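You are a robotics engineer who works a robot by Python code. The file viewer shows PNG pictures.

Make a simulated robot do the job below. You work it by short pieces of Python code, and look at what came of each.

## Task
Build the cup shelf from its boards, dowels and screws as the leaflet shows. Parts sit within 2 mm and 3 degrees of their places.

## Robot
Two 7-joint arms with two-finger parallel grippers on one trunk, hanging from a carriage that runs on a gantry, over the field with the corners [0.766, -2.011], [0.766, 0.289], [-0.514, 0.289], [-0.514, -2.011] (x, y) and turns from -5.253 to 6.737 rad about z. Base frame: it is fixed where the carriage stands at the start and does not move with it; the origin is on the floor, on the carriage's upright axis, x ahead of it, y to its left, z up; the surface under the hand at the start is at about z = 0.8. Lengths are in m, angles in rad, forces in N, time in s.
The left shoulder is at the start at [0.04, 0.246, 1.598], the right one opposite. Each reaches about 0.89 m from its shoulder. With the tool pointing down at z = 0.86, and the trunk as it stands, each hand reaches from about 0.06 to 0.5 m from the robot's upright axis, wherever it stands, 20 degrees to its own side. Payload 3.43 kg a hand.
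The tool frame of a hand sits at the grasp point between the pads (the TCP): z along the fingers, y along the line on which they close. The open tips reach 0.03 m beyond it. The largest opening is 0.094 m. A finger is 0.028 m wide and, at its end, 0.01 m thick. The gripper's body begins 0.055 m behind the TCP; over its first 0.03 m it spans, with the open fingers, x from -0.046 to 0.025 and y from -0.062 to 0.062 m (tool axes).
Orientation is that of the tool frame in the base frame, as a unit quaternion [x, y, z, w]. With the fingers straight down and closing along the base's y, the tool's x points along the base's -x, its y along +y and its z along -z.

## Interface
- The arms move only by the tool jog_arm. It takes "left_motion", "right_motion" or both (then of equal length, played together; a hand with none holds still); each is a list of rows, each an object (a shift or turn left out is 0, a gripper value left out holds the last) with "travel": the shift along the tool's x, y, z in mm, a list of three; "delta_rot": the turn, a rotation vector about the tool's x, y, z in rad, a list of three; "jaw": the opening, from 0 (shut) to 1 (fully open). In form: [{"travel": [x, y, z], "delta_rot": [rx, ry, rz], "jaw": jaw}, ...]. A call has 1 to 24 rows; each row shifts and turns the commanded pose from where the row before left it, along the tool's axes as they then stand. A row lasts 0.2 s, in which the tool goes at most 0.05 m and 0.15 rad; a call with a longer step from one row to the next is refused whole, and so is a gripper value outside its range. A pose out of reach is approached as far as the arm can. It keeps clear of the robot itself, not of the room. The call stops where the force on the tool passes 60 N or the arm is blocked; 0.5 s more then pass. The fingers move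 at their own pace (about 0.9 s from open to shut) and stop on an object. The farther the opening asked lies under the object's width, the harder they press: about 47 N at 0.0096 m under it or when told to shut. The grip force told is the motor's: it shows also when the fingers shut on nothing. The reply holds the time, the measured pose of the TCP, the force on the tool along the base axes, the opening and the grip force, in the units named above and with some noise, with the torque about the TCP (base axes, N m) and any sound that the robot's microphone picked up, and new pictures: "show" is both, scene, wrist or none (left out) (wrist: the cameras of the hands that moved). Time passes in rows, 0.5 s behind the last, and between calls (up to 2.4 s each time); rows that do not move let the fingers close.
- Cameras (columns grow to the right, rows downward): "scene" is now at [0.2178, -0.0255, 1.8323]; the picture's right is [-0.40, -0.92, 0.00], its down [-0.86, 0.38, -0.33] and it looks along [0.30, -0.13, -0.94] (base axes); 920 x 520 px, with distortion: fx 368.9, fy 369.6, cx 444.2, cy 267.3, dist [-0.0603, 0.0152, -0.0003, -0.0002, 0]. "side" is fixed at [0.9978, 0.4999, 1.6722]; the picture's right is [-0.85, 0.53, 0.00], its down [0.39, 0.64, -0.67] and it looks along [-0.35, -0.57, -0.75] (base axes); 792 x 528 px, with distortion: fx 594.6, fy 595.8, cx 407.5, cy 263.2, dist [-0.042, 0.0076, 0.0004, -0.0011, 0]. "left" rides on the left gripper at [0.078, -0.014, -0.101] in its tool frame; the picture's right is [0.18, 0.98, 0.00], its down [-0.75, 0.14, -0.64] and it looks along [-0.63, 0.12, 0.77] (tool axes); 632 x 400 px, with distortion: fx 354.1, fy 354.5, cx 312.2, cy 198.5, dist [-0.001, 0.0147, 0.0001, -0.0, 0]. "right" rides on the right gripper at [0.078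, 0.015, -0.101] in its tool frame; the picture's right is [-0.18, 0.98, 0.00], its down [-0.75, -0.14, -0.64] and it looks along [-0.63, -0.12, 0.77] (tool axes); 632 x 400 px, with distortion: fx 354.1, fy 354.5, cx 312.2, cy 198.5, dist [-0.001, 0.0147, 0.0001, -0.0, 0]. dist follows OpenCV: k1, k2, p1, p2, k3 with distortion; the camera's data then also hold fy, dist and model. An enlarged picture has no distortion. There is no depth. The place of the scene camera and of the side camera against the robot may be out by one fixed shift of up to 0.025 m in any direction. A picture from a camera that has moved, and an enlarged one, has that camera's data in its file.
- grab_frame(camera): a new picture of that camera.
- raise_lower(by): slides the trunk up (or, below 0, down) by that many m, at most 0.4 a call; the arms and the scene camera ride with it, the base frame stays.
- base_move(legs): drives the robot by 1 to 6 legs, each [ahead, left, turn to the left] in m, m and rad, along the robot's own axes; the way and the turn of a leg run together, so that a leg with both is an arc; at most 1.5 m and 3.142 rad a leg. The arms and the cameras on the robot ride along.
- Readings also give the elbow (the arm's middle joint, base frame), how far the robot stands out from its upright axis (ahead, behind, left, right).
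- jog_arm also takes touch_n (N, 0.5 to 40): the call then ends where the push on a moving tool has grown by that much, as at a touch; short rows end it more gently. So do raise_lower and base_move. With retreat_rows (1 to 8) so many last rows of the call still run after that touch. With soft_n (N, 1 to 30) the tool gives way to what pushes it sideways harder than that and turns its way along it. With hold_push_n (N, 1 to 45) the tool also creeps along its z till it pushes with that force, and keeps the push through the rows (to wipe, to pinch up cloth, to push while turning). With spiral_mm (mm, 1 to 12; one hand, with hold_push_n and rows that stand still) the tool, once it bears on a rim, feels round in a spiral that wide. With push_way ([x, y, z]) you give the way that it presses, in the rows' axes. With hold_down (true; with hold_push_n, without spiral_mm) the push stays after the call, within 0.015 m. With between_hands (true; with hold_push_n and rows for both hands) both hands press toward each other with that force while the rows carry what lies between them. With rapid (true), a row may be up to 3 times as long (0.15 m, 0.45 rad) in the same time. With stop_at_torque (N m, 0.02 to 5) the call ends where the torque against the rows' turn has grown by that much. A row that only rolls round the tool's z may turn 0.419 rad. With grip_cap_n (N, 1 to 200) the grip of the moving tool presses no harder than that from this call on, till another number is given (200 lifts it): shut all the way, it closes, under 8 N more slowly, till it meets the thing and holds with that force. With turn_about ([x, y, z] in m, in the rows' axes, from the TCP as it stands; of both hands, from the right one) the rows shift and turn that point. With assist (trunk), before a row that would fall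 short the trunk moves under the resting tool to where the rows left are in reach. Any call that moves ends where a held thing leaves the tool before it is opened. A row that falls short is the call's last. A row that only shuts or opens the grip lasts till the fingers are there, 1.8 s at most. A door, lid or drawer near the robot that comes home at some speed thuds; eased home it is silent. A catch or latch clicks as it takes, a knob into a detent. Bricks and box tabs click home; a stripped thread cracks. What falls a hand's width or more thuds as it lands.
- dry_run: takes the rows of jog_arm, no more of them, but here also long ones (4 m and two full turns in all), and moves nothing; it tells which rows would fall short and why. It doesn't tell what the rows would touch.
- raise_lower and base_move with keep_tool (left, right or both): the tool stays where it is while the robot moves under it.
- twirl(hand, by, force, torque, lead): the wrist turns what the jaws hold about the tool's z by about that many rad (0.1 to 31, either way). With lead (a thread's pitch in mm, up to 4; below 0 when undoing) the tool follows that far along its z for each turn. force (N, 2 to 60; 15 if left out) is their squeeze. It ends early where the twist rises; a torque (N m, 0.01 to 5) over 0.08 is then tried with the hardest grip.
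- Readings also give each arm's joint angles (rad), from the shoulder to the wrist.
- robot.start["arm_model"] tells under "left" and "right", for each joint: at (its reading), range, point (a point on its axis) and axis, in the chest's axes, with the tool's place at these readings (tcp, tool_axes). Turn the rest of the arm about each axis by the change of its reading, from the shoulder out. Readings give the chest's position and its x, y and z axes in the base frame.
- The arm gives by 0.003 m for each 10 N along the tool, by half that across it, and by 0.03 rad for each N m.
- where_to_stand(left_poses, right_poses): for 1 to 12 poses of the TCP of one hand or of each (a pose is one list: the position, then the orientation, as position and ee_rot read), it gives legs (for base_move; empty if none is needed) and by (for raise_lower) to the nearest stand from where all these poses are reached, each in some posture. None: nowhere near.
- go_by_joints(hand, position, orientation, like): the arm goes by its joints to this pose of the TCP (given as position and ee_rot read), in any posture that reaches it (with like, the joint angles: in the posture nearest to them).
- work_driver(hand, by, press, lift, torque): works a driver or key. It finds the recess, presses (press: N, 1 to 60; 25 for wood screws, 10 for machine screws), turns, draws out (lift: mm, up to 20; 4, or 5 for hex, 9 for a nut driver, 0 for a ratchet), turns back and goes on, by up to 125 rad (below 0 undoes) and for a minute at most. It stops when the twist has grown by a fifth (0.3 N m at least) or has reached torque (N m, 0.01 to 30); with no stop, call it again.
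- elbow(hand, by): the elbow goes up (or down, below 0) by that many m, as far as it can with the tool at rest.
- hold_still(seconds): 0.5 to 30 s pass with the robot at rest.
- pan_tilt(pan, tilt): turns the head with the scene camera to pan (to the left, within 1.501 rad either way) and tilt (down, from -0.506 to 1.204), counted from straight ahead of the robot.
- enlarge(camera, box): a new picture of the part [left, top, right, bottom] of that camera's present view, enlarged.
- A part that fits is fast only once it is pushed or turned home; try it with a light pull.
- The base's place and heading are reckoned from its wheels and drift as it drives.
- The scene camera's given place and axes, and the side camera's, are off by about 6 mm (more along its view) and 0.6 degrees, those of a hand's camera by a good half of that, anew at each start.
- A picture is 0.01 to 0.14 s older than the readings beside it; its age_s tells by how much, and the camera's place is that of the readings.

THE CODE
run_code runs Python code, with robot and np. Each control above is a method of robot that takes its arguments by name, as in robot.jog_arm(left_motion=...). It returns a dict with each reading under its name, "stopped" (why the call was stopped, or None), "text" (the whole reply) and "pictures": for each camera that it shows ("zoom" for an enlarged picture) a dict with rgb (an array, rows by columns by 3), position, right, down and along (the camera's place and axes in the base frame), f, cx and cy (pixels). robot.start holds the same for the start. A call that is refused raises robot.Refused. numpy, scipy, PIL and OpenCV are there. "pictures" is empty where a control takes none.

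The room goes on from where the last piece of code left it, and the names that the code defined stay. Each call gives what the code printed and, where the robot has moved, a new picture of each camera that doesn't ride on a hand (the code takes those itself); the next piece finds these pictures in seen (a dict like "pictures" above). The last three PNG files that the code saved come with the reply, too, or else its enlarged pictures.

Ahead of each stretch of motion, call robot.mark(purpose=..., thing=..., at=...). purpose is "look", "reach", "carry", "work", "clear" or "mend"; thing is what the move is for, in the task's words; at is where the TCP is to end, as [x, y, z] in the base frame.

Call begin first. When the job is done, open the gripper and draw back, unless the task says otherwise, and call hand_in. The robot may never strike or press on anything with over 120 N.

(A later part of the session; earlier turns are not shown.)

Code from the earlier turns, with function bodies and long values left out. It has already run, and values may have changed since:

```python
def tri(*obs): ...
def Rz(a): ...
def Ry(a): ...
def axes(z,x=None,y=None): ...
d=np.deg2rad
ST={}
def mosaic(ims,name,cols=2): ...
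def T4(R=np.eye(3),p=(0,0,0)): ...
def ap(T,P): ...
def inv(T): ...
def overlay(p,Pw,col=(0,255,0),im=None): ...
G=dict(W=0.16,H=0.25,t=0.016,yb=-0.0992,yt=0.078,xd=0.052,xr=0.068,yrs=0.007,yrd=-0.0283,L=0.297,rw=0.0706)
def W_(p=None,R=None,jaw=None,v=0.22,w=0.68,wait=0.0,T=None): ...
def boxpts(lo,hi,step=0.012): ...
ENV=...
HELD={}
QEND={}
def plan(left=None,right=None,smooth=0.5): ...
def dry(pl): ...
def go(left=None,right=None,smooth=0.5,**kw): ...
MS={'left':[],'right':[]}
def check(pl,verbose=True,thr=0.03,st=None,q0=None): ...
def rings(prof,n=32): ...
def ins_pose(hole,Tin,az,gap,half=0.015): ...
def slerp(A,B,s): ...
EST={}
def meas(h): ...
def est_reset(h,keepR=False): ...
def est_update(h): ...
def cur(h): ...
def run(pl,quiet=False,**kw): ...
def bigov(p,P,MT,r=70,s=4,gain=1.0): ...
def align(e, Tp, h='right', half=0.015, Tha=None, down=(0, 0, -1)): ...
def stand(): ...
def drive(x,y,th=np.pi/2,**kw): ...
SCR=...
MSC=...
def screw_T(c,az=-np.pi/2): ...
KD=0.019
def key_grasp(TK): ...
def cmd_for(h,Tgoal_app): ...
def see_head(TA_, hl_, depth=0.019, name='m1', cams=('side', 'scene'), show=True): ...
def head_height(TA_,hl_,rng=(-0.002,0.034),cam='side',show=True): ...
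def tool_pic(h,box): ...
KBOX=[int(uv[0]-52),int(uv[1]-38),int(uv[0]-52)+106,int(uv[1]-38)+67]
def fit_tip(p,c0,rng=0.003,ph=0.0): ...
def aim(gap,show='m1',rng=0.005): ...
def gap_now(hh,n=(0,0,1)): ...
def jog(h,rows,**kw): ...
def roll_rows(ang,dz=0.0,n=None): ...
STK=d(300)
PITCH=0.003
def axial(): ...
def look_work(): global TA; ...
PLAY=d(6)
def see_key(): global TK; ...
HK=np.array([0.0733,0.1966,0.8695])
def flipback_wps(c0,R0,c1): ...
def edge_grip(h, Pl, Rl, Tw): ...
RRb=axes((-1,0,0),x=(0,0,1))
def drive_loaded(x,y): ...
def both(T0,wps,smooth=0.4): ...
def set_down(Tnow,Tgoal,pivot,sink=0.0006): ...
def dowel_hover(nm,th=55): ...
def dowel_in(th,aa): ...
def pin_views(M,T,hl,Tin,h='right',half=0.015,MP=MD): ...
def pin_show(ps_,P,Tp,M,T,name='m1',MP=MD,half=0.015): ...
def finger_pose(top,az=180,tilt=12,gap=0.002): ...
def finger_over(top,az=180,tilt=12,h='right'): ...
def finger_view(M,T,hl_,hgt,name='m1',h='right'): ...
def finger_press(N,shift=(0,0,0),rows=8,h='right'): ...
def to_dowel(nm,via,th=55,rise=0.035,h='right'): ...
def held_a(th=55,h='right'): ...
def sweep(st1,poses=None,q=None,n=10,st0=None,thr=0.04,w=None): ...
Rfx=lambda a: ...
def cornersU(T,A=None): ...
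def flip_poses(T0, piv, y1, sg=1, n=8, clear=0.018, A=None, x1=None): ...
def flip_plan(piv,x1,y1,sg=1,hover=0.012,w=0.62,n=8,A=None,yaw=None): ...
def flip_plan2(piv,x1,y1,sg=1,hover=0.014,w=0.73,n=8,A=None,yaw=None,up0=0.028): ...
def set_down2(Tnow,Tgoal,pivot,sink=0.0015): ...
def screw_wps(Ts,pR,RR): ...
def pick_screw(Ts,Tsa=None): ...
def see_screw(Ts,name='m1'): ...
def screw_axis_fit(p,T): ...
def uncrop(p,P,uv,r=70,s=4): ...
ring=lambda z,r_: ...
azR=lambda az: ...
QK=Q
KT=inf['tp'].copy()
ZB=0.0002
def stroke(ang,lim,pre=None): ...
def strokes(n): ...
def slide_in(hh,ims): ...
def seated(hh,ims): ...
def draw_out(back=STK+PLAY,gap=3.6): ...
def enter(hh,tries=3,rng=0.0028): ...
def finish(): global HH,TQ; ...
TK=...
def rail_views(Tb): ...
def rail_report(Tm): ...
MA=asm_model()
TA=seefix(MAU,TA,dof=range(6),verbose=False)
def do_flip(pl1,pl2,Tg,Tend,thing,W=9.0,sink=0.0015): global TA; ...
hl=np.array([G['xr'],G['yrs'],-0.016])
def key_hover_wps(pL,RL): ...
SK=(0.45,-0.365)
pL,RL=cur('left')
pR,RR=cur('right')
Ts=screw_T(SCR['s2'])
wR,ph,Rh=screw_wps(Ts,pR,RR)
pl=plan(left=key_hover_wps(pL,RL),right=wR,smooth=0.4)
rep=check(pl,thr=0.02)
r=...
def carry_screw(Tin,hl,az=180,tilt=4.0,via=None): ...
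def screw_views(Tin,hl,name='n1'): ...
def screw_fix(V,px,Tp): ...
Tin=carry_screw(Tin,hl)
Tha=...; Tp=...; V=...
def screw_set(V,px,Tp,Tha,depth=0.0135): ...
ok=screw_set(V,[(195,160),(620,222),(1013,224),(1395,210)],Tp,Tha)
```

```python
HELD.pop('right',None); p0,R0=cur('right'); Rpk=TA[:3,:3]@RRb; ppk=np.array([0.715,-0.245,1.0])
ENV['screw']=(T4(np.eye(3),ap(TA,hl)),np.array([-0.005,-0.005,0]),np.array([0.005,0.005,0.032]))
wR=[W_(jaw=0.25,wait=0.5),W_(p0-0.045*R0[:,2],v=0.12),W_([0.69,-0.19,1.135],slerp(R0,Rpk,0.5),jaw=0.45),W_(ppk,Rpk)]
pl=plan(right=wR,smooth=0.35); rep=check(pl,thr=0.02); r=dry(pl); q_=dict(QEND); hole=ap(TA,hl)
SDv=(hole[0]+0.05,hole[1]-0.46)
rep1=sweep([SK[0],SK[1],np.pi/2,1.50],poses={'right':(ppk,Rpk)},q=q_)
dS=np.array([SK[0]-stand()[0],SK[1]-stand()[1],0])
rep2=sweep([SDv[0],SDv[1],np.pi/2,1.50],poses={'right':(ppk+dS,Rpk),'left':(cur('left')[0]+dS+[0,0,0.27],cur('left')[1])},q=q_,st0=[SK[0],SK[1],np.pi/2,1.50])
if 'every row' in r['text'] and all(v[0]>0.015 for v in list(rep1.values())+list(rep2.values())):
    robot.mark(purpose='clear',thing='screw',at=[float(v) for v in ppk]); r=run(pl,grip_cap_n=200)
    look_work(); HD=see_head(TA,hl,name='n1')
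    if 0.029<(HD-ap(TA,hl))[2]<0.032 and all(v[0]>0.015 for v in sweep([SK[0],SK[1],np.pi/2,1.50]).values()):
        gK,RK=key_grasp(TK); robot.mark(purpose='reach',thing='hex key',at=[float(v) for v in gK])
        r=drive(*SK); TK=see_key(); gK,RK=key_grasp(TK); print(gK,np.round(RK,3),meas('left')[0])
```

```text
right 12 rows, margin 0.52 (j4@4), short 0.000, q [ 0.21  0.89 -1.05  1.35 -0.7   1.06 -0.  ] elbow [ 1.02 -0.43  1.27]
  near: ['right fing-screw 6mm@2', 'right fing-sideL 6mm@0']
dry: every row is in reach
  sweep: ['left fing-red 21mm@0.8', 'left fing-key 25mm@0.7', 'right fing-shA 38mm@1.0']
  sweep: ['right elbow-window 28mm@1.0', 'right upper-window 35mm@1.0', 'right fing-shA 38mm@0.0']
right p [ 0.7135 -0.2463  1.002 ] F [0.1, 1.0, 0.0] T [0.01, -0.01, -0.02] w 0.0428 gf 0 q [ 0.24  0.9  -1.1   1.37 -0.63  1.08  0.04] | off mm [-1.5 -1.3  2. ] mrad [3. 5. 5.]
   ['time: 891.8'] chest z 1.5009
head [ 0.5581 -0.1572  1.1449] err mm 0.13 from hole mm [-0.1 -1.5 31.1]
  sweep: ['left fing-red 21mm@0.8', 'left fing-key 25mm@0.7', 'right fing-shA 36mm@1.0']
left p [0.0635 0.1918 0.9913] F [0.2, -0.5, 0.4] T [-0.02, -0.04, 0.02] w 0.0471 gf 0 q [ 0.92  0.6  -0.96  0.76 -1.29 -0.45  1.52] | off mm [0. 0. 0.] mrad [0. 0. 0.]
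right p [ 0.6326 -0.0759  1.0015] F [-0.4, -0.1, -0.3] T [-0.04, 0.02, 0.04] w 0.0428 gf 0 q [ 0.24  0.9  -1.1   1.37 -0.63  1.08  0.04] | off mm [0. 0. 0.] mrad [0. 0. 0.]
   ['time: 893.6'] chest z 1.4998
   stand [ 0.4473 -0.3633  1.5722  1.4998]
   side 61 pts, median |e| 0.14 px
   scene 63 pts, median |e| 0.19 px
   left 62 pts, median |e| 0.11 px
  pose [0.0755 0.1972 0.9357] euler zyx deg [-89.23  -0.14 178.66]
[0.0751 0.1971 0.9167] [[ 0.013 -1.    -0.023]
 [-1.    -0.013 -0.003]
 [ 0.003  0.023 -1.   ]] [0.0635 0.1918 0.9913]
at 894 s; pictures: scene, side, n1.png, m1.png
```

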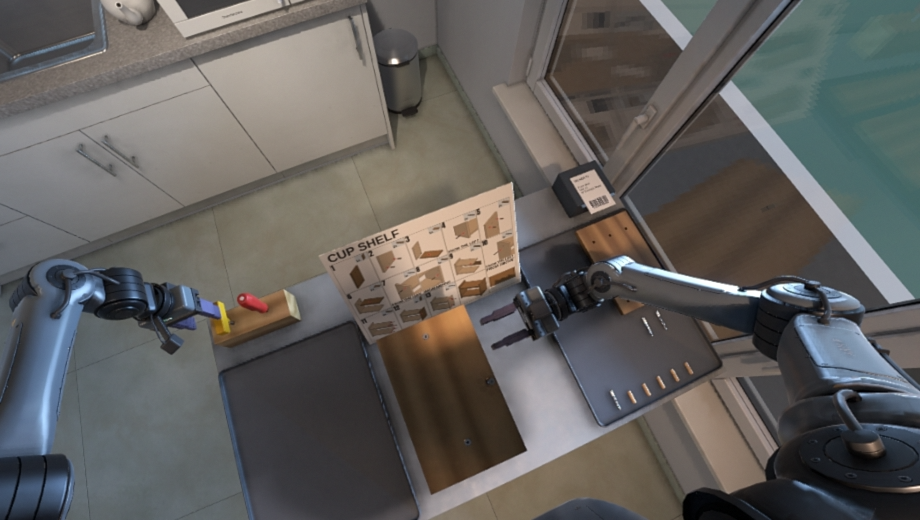

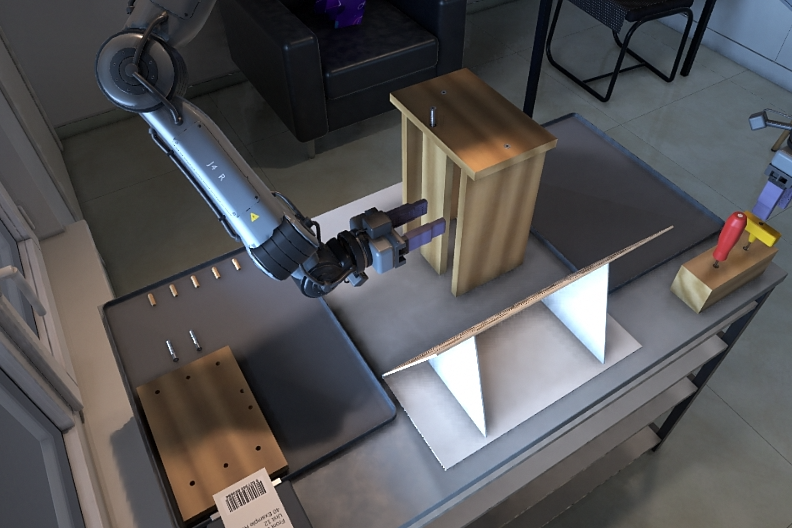

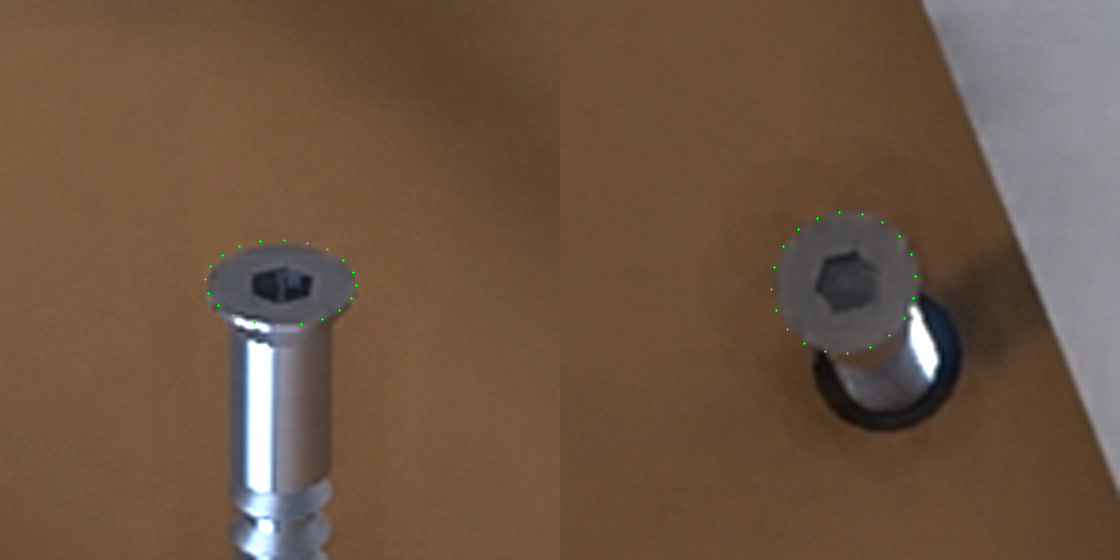

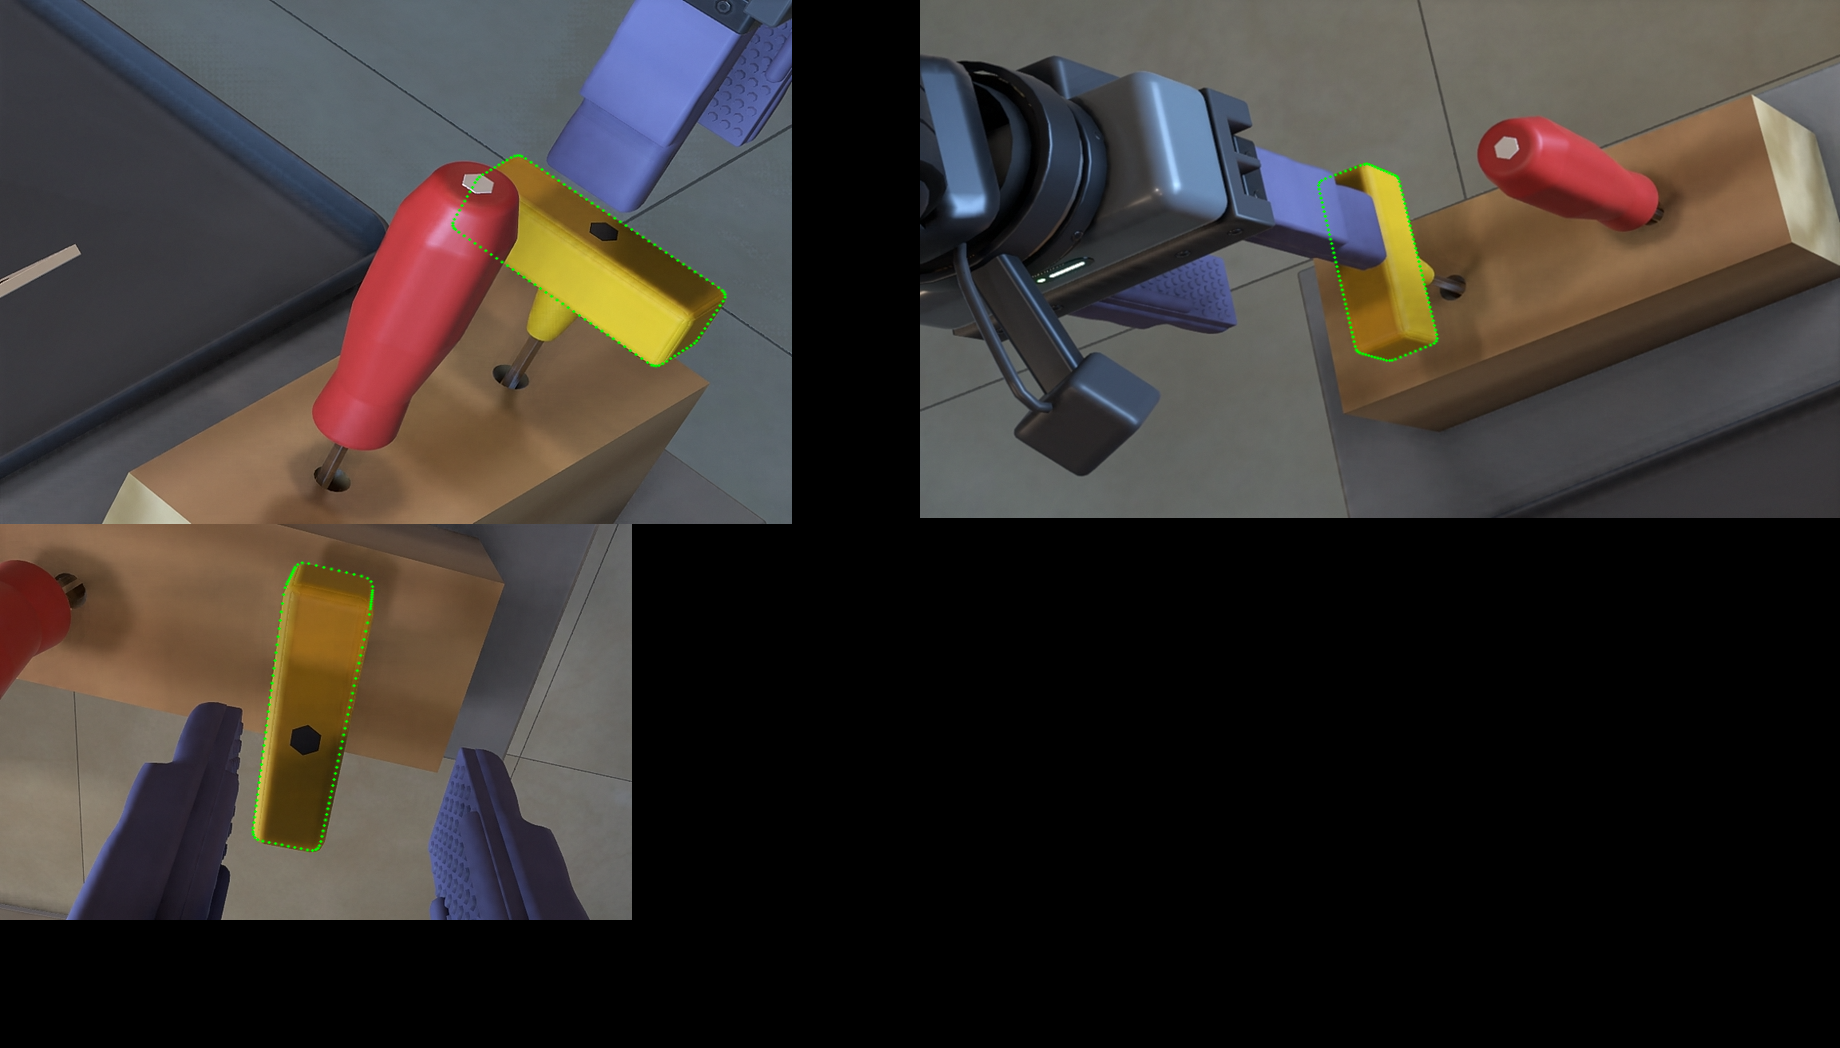

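```python
def take_key(HD,SDv,over=0.03):
    global KT,QK
    gK,RK=key_grasp(TK); RK=axes([0.012,RK[1,2],-1],x=RK[:,0]); gK=TK[:3,3]+KD*RK[:,2]-[0.0007,0,0]; pc,Rc_=cmd_for('left',T4(RK,gK)); ENV.pop('key',None)
    pl=plan(left=[W_(pc-0.05*Rc_[:,2],Rc_,v=0.1),W_(pc,v=0.08),W_(jaw=0,wait=0.7)],smooth=0.25); check(pl,thr=0.015); r=dry(pl)
    if 'every row' not in r['text']: return False
    r=run(pl,grip_cap_n=200)
    if r['stopped'] or not 0.0245<ST['left_grip_width']<0.0268 or np.linalg.norm(ST['left_wrist_force'])>6: return False
    KT=np.array([0.0,0.0,KT[2]])
    HELD['left']=np.vstack([np.linspace([0,0,0],KT,12),boxpts([-0.0375,-0.01,-0.019],[0.0375,0.01,0.004])])
    p0,R0=cur('left'); Rv=axes([0,0,-1],x=R0[:,0]); pv=np.r_[HK[:2],p0[2]+0.008]
    s0=stand(); dS=np.array([SDv[0]-s0[0],SDv[1]-s0[1],0]); Rd=Rz(s0[2]-np.pi/2)@azR(250); pd=HD+[0,0,over]-azR(250)@KT-dS
    wL=[W_(pv,Rv,v=0.04),W_(pv+[0,0,0.085],v=0.15),W_(pv+[0.01,-0.02,0.19],slerp(Rv,Rd,0.2)),W_([0.25,0.13,pd[2]-0.02],slerp(Rv,Rd,0.7)),W_(pd,Rd)]
    pl=plan(left=wL,smooth=0.3); check(pl,thr=0.02); r=dry(pl)
    if 'every row' not in r['text']: return False
    robot.mark(purpose='carry',thing='hex key',at=[float(v) for v in HD+[0,0,0.14]]); r=run(pl)
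    return not r['stopped']
SDv=(hole[0]+0.042,hole[1]-0.46)
if take_key(HD,SDv):
    rep=sweep([SDv[0],SDv[1],np.pi/2,1.50])
    if all(v[0]>0.015 for v in rep.values()):
        r=drive(*SDv); look_work(); HD=see_head(TA,hl,name='n1')
        p=tool_pic('left',KBOX); tp,Q,s3=fit_tip(p,KT[:2],0.003); print('tip',np.round(1000*tp,2),s3)
        mosaic([overlay(p,tp+Q)],'n2',1)
```

```text
left 10 rows, margin 0.19 (j5@0), short 0.000, q [ 0.9   0.39 -0.91  0.35 -1.06 -0.48  1.2 ] elbow [ 0.1  -0.06  1.31]
  near: ['left body-red 8mm@6', 'left fing-stand 13mm@6']
dry: every row is in reach
left p [0.0746 0.1957 0.9179] F [-0.1, -1.4, 3.8] T [-0.09, -0.05, 0.01] w 0.0253 gf 47 q [ 0.95  0.36 -1.03  0.27 -1.06 -0.38  1.23] | off mm [-1.  -0.2  1.7] mrad [-4. -0.  0.]
   ['time: 895.7'] chest z 1.4998
left 17 rows, margin 0.02 (j5@16), short 0.000, q [ 1.82  0.28 -1.73  1.72 -1.45  0.23  2.65] elbow [0.14 0.   1.58]
  near: ['left held-stand -34mm@0', 'left body-red 9mm@0', 'left held-table 9mm@0', 'left fing-stand 16mm@0']
dry: every row is in reach
left p [0.4092 0.0956 1.2857] F [-0.4, 0.8, -1.0] T [-0.01, 0.02, -0.01] w 0.0253 gf 47 q [ 1.98  0.24 -1.93  1.75 -1.25  0.34  2.71] | off mm [ 0.3 -1.   0.7] mrad [ 4.  2. -1.]
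   ['time: 899.6'] chest z 1.4997
  sweep: ['left held-screw 30mm@1.0', 'right fing-shA 31mm@0.0', 'right elbow-window 33mm@1.0', 'right fing-rail 36mm@0.0']
left p [ 0.5597 -0.1533  1.2858] F [0.2, -0.2, -1.3] T [-0.02, 0.01, 0.0] w 0.0253 gf 47 q [ 1.98  0.24 -1.93  1.75 -1.25  0.34  2.71] | off mm [0. 0. 0.] mrad [0. 0. 0.]
right p [ 0.7848 -0.3246  1.0007] F [-0.6, 0.3, 0.0] T [0.0, -0.03, -0.01] w 0.0428 gf 0 q [ 0.23  0.9  -1.1   1.37 -0.64  1.08  0.04] | off mm [0. 0. 0.] mrad [0. 0. 0.]
   ['time: 901.8'] chest z 1.5006
   stand [ 0.6022 -0.6133  1.5772  1.5006]
head [ 0.5582 -0.1571  1.1449] err mm 0.09 from hole mm [-0.2 -1.5 31.1]
tip [ -1.8    0.56 110.16] 4.435941
at 902 s; pictures: scene, side, n1.png, n2.png
```

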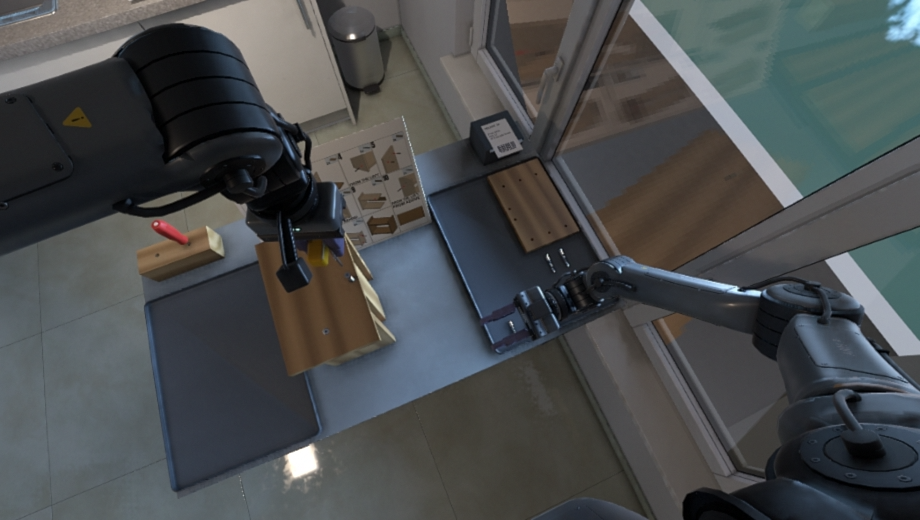

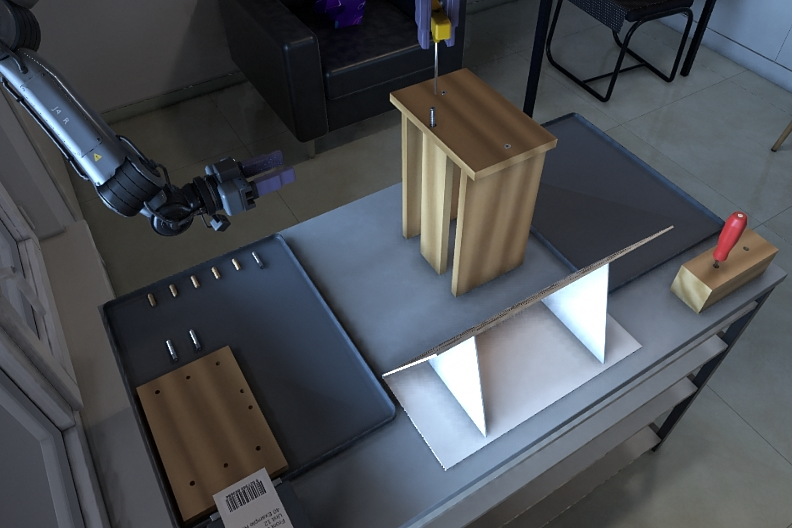

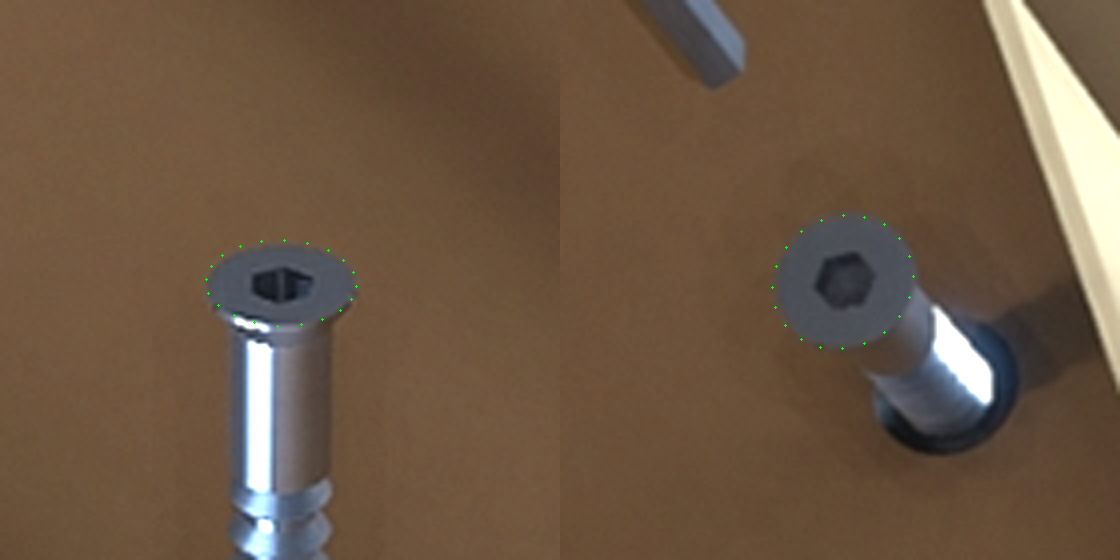

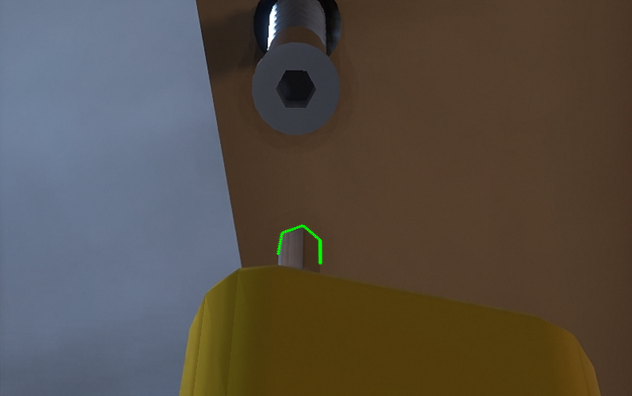

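```python
KT=tp.copy(); QK=Q; HRs=np.array([0.036,G['yt'],0.108]); g=ap(TA,HRs); Rg=TA[:3,:3]@RRb; pr,Rr=cur('right')
Rd=cur('left')[1]@Rz(d(20)); Rd=axes([0,0,-1],x=Rd[:,0]); pd=HD+[0,0,0.005+ZB]-Rd@KT
pl=plan(right=[W_([g[0]+0.12,g[1]-0.01,g[2]],Rg),W_(g+[0.075,0,0]),W_(g,v=0.12)],left=[W_(pd+[0,0,0.008],Rd,v=0.04),W_(pd,v=0.02)],smooth=0.35); check(pl,thr=0.012); r=dry(pl)
if 'every row' in r['text']:
    robot.mark(purpose='reach',thing='top shelf (steady it) and screw',at=[float(v) for v in g]); r=run(pl)
    if not r['stopped']:
        look_work(); r=go(right=edge_grip('right',HRs,RRb,TA),smooth=0.1,grip_cap_n=200); look_work(); HD=see_head(TA,hl,name='n1')
        HH=(HD-ap(TA,hl))[2]; e,ph,im,inf=aim(gap_now(HH),'n2')
```

```text
left 10 rows, margin 0.18 (j5@9), short 0.000, q [ 1.89  0.26 -1.89  1.76 -1.28  0.26  2.35] elbow [ 0.29 -0.25  1.6 ]
right 10 rows, margin 0.69 (j2@9), short 0.000, q [ 0.43  0.29 -1.11  1.03 -0.61  0.76  0.13] elbow [ 0.92 -0.42  1.2 ]
  near: ['left held-screw 4mm@6', 'right body-shB 11mm@9']
dry: every row is in reach
left p [ 0.5553 -0.1584  1.2604] F [0.1, 0.3, -0.2] T [0.04, -0.01, -0.01] w 0.0253 gf 47 q [ 1.96  0.24 -1.98  1.78 -1.19  0.3   2.38] | off mm [-2.1  0.5  0.1] mrad [ 3.  1. -2.]
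right p [ 0.5252 -0.2261  0.9924] F [-0.1, 0.4, 0.0] T [0.05, 0.0, -0.01] w 0.0428 gf 0 q [ 0.44  0.31 -1.13  1.05 -0.58  0.76  0.16] | off mm [-0.7  0.5  2.5] mrad [-1. -1. -2.]
   ['time: 904.8'] chest z 1.5006
right off centre mm 0.5 mrad [1. 1. 1.]
right p [ 0.5254 -0.2262  0.9923] F [0.5, -0.7, 1.2] T [-0.05, -0.11, -0.01] w 0.0203 gf 47 q [ 0.44  0.31 -1.13  1.05 -0.58  0.76  0.16] | off mm [-0.2  0.4  0.9] mrad [-3. -3. -1.]
   ['time: 905.9'] chest z 1.5006
head [ 0.5581 -0.1572  1.1449] err mm 0.03 from hole mm [-0.3 -1.6 31. ]
gap 5.1: socket - tip mm [-0.55 -1.8 ] hex -1.3 (-3.5) coh 0.67 rim 4.7 tip [-1.76  0.44] 4.6
at 906 s; pictures: scene, side, n1.png, n2.png
```

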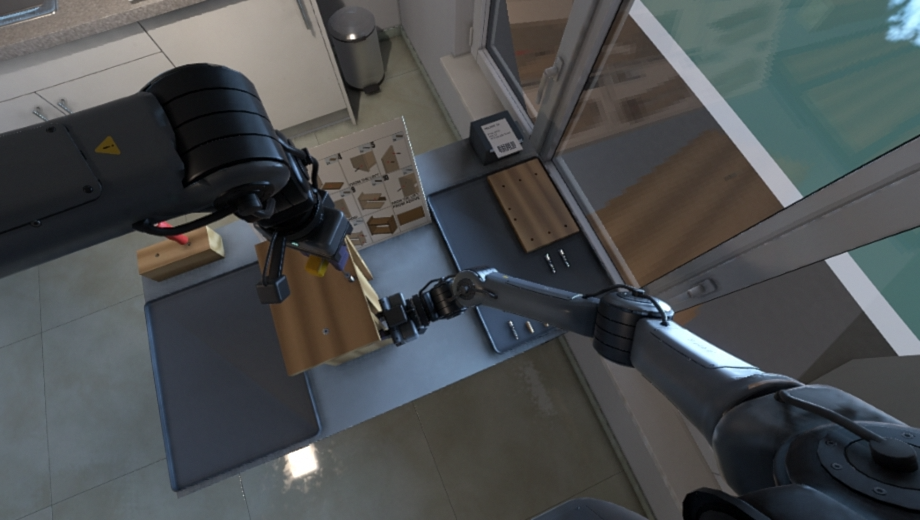

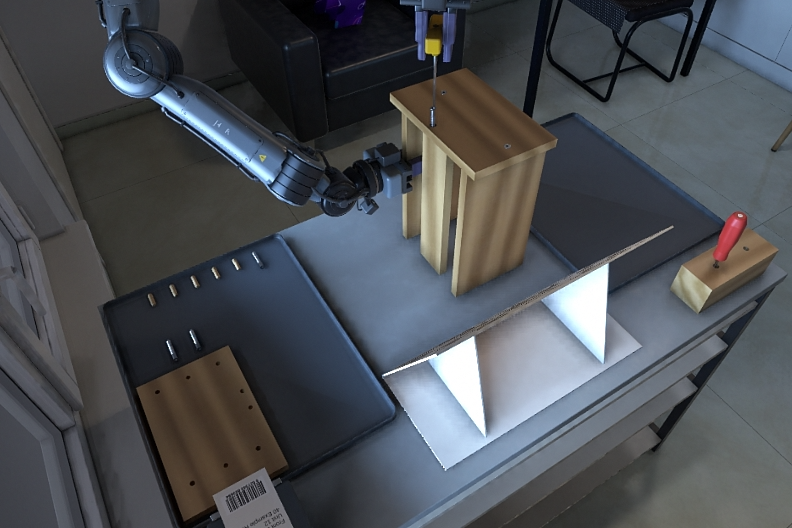

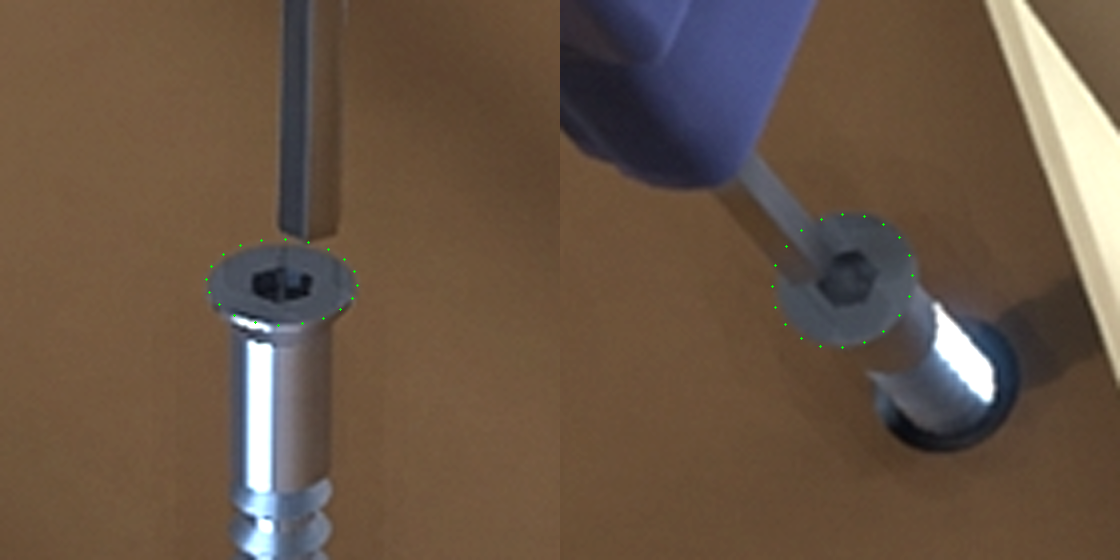

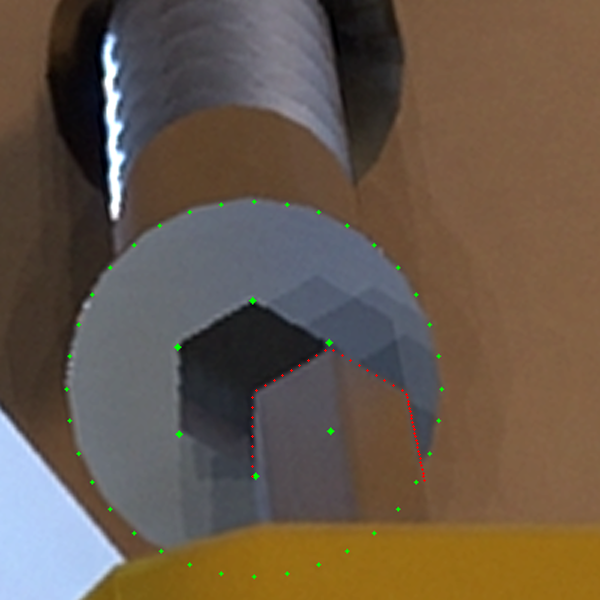

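```python
KT=inf['tp'].copy(); PRESS=24; TQ=0.2; DL=[]; EB=np.array([0.0001,0.0002])
robot.mark(purpose='work',thing='screw',at=[float(v) for v in ap(TA,hl)+[0,0,0.107]])
def stroke(ang,lim,pre=None):
    F,T=axial(); s=np.zeros(3) if pre is None else cur('left')[1].T@np.array(pre)*1000
    r=jog('left',[{'travel':[s[0],s[1],max(0,(PRESS-F)*0.33)]}]+roll_rows(ang,PITCH*1000*ang/2/np.pi),stop_at_torque=lim); F,T=axial()
    return r,F,T
def full_stroke(pre=None):
    global HH,TQ
    ang=STK+PLAY+np.clip(ST['left_joint angles'][6]-2.6,-0.3,0.3)
    r,F,TQ=stroke(ang,TQ+0.6,pre); HH-=PITCH*(ang-PLAY)/2/np.pi; look_work(); hm,_=head_height(TA,hl,rng=(HH-0.003,HH+0.004)); DL.append((HH,hm,F,TQ))
    print('== t %.0f HH %.1f F %.1f T %.2f'%(ST['time'],HH*1000,F,TQ),'w',ST['left_grip_width'],'q7',np.round(ST['left_joint angles'][6],2),r['stopped'],'right',ST['right_wrist_force'],ST['right_wrist_torque'])
    ok=not r['stopped'] and abs(hm-HH)<0.0015
    if ok: HH+=0.4*(hm-HH)
    return ok
lean=(ap(TA,hl)-HD)*[1,1,0]
ok=enter(HH) and full_stroke(0.8*lean); print(ok); PRESS=18; EB=np.array([0.00015,0.0005])
if ok: ok=strokes(2)
```

```text
gap 5.1: socket - tip mm [-0.6 -1.7] hex -1.2 (-3.0) coh 0.67 rim 4.7 tip [-1.76  0.44] 4.7
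gap 0.0: socket - tip mm [-0.95  0.15] hex 0.0 (2.0) coh 0.00 rim 3.7 tip [-1.76  0.44] 0.0
   depth 2.1 F 7.4
head stands 28.0 mm (side 0.3)
== t 910 HH 28.6 F 21.0 T 0.27 w 0.0256 q7 -2.57 None right [-0.1, -0.8, 0.0] [0.05, 0.05, -0.26]
True
gap 3.7: socket - tip mm [-1.05  0.15] hex -0.1 (4.5) coh 0.54 rim 4.3 tip [-1.84 -0.  ] 4.9
gap 0.0: socket - tip mm [-0.95 -0.35] hex 12.1 (-0.5) coh 0.45 rim 3.7 tip [-1.76  0.48] 0.0
   depth 1.8 F 11.1
head stands 26.3 mm (side 1.5)
== t 919 HH 25.9 F 11.3 T 0.34 w 0.0256 q7 -2.55 None right [1.8, 2.1, 0.7] [0.03, -0.7, -0.25]
gap 4.1: socket - tip mm [-0.3  0.7] hex 1.0 (2.0) coh 0.70 rim 4.4 tip [-1.8  -0.16] 5.5
gap 0.0: socket - tip mm [ 1.6  -0.45] hex 0.1 (-1.5) coh 0.76 rim 4.2 tip [-1.76  0.12] 0.0
   depth -0.4 F 14.6
gap 0.0: socket - tip mm [ 1.6  -0.45] hex -0.1 (-1.5) coh 0.73 rim 4.3 tip [-1.76  0.12] 0.0
   depth -1.5 F 16.4
gap 0.0: socket - tip mm [ 1.6  -0.45] hex -0.2 (-1.0) coh 0.72 rim 4.3 tip [-1.76  0.12] 0.0
   depth -1.0 F 15.9
halt
at 926 s; pictures: scene, side, m1.png
```

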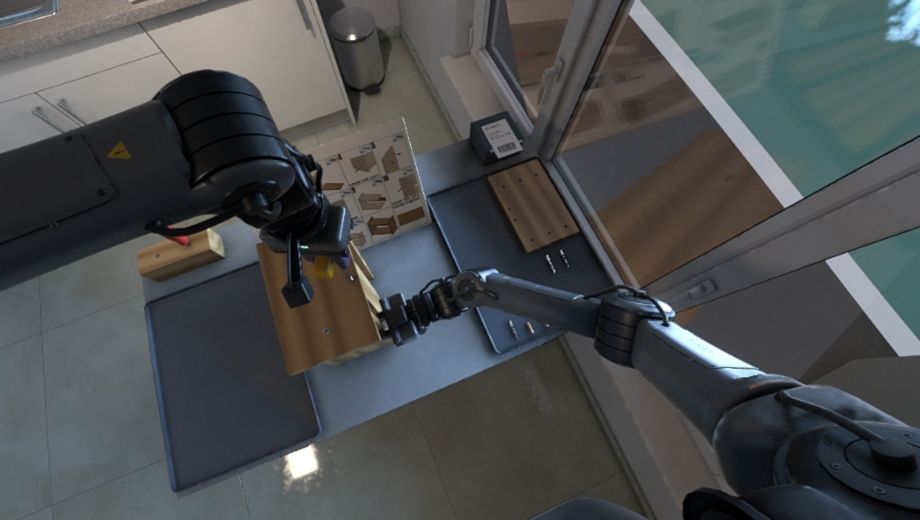

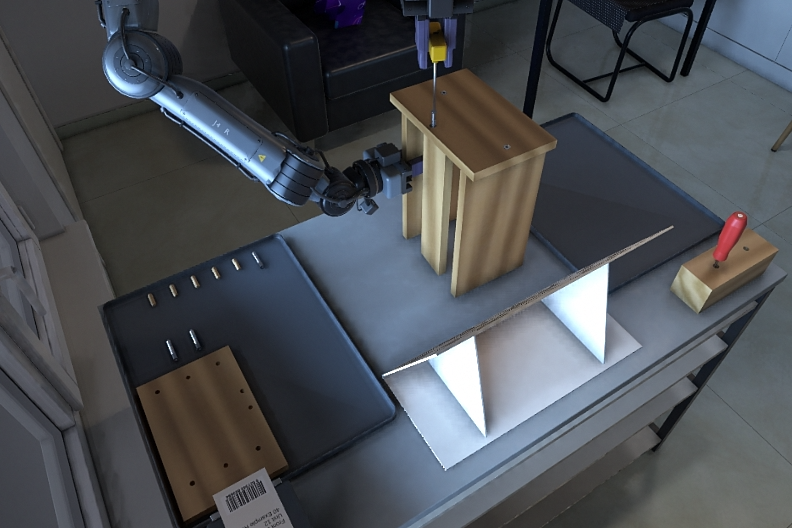

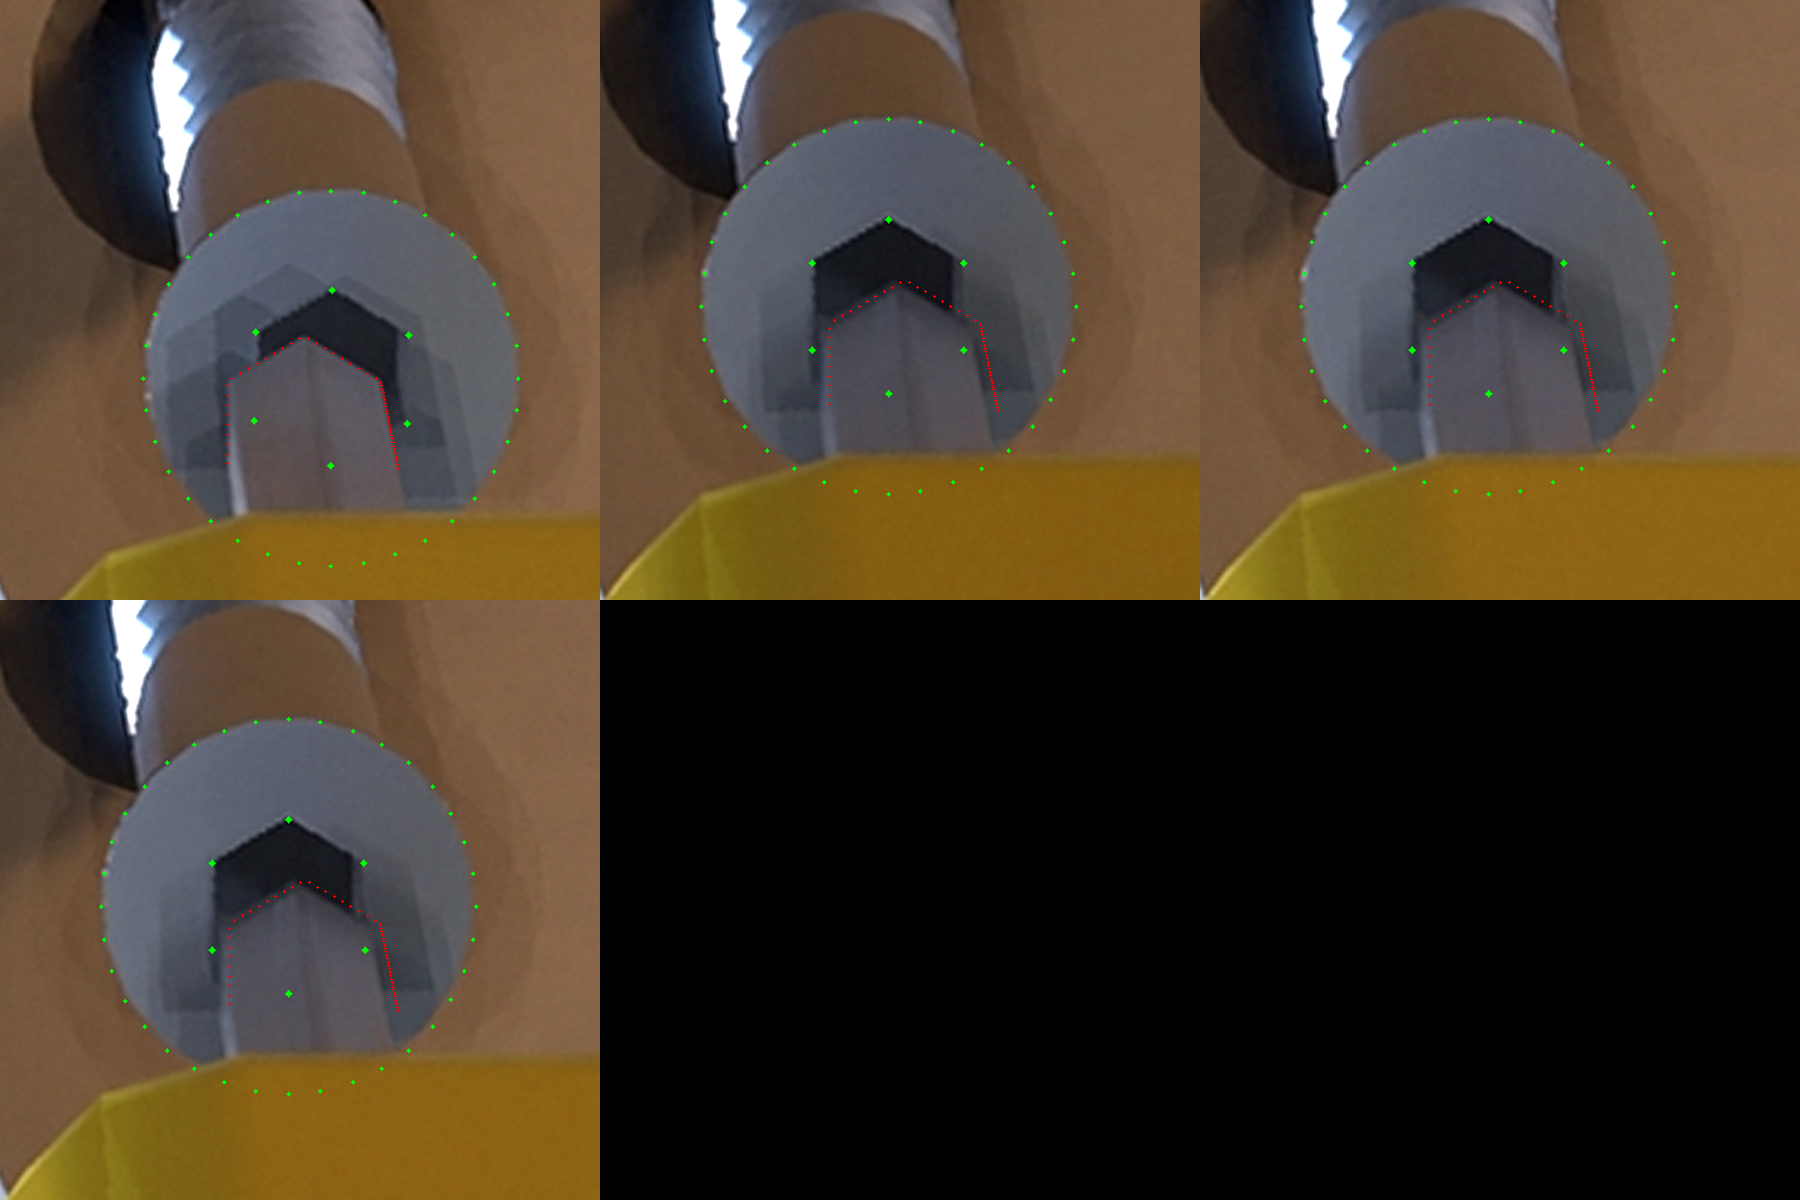

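```python
Cc=tool_pic('left',KBOX)['position']; KT[1]=-0.00005; KT=Cc+(KT-Cc)*((KT[2]+0.0011-Cc[2])/(KT[2]-Cc[2])); print(KT*1000)
def slide_in(hh,ims):
    for k in range(3):
        ok,e2,dz,inf=seated(hh,ims)
        if ok: return True
        if k==2 or inf['s1']<2.5 or dz<-0.0015: return False
        F,T=axial(); up=0.42*max(F,0)+1.0; dn=min(up,5.5); ph=inf['ph0'] if abs(inf['ph0'])>d(4) else 0
        jog('left',[{'travel':[0,0,-up]},{'travel':[e2[0]*1000,e2[1]*1000,0],'delta_rot':[0,0,ph]},{'travel':[0,0,0]},{'travel':[0,0,dn/2]},{'travel':[0,0,dn/2]}])
up=3.2-1000*gap_now(HH); jog('left',[{'travel':[-1.6,0.45,-up*0.65]},{'travel':[0,0,-up*0.35]}]); EST['left']['P']=EST['left']['P']+np.diag([0.0005**2]*3+[0.001**2]*3); est_update('left')
look_work(); ok=enter(HH) and full_stroke()
if ok: ok=strokes(3)
print(ok)
```

```text
[ -2.1659   0.0197 111.26  ]
gap 3.0: socket - tip mm [-0.85  0.15] hex -0.8 (-14.5) coh 0.29 rim 4.3 tip [-2.21 -0.14] 4.7
gap 3.1: socket - tip mm [ 0.15 -1.1 ] hex 14.5 (14.5) coh 0.62 rim 4.4 tip [-2.21 -0.14] 4.9
gap 2.8: socket - tip mm [0.7 0.9] hex 0.9 (3.0) coh 0.74 rim 4.4 tip [-2.17 -0.18] 5.3
gap 0.0: socket - tip mm [-0.95 -0.05] hex 11.5 (-3.5) coh 0.64 rim 3.8 tip [-2.17  0.02] 0.0
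   depth 2.9 F 4.1
head stands 24.0 mm (side 1.5)
== t 932 HH 23.6 F 16.5 T 0.38 w 0.0256 q7 -2.57 None right [0.6, 0.7, -0.3] [0.13, 1.16, -0.47]
gap 4.3: socket - tip mm [-0.2  -0.15] hex 1.4 (3.5) coh 0.64 rim 4.6 tip [-2.21 -0.3 ] 5.1
gap 0.0: socket - tip mm [-0.95 -0.05] hex 8.4 (0.5) coh 0.70 rim 3.9 tip [-2.17 -0.1 ] 0.0
   depth 2.7 F 7.2
head stands 21.5 mm (side 1.5)
== t 940 HH 21.3 F 14.1 T 0.48 w 0.0256 q7 -2.56 None right [0.6, 0.4, 1.9] [0.0, -0.66, -0.23]
gap 2.9: socket - tip mm [-1.2 -0.4] hex 6.0 (21.5) coh 0.39 rim 4.2 tip [-2.25 -0.34] 4.3
gap 2.9: socket - tip mm [0.6  1.25] hex -19.9 (-19.5) coh 0.67 rim 4.8 tip [-2.13 -0.42] 4.8
gap 3.2: socket - tip mm [ 0.85 -1.2 ] hex -0.7 (-3.5) coh 0.65 rim 4.7 tip [-2.17 -0.42] 4.9
gap 0.0: socket - tip mm [-0.95 -0.05] hex 10.7 (-2.0) coh 0.78 rim 3.9 tip [-2.17 -0.22] 0.0
   depth 3.3 F 3.2
head stands 19.1 mm (side 1.5)
== t 950 HH 18.9 F 16.5 T 0.58 w 0.0256 q7 -2.54 None right [-0.5, 1.2, -0.4] [0.15, 0.71, -0.76]
gap 3.5: socket - tip mm [-1.05 -0.7 ] hex -1.2 (3.0) coh 0.64 rim 4.5 tip [-2.21 -0.5 ] 4.6
gap 0.0: socket - tip mm [-0.95  0.  ] hex 11.3 (0.5) coh 0.74 rim 3.9 tip [-2.17 -0.34] 0.0
   depth 3.0 F 3.5
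head stands 16.4 mm (side 1.5)
== t 958 HH 16.4 F 16.7 T 0.64 w 0.0256 q7 -2.56 None right [-1.9, 1.8, 1.3] [0.04, -0.36, -0.49]
True
at 958 s; pictures: scene, side, m1.png
```

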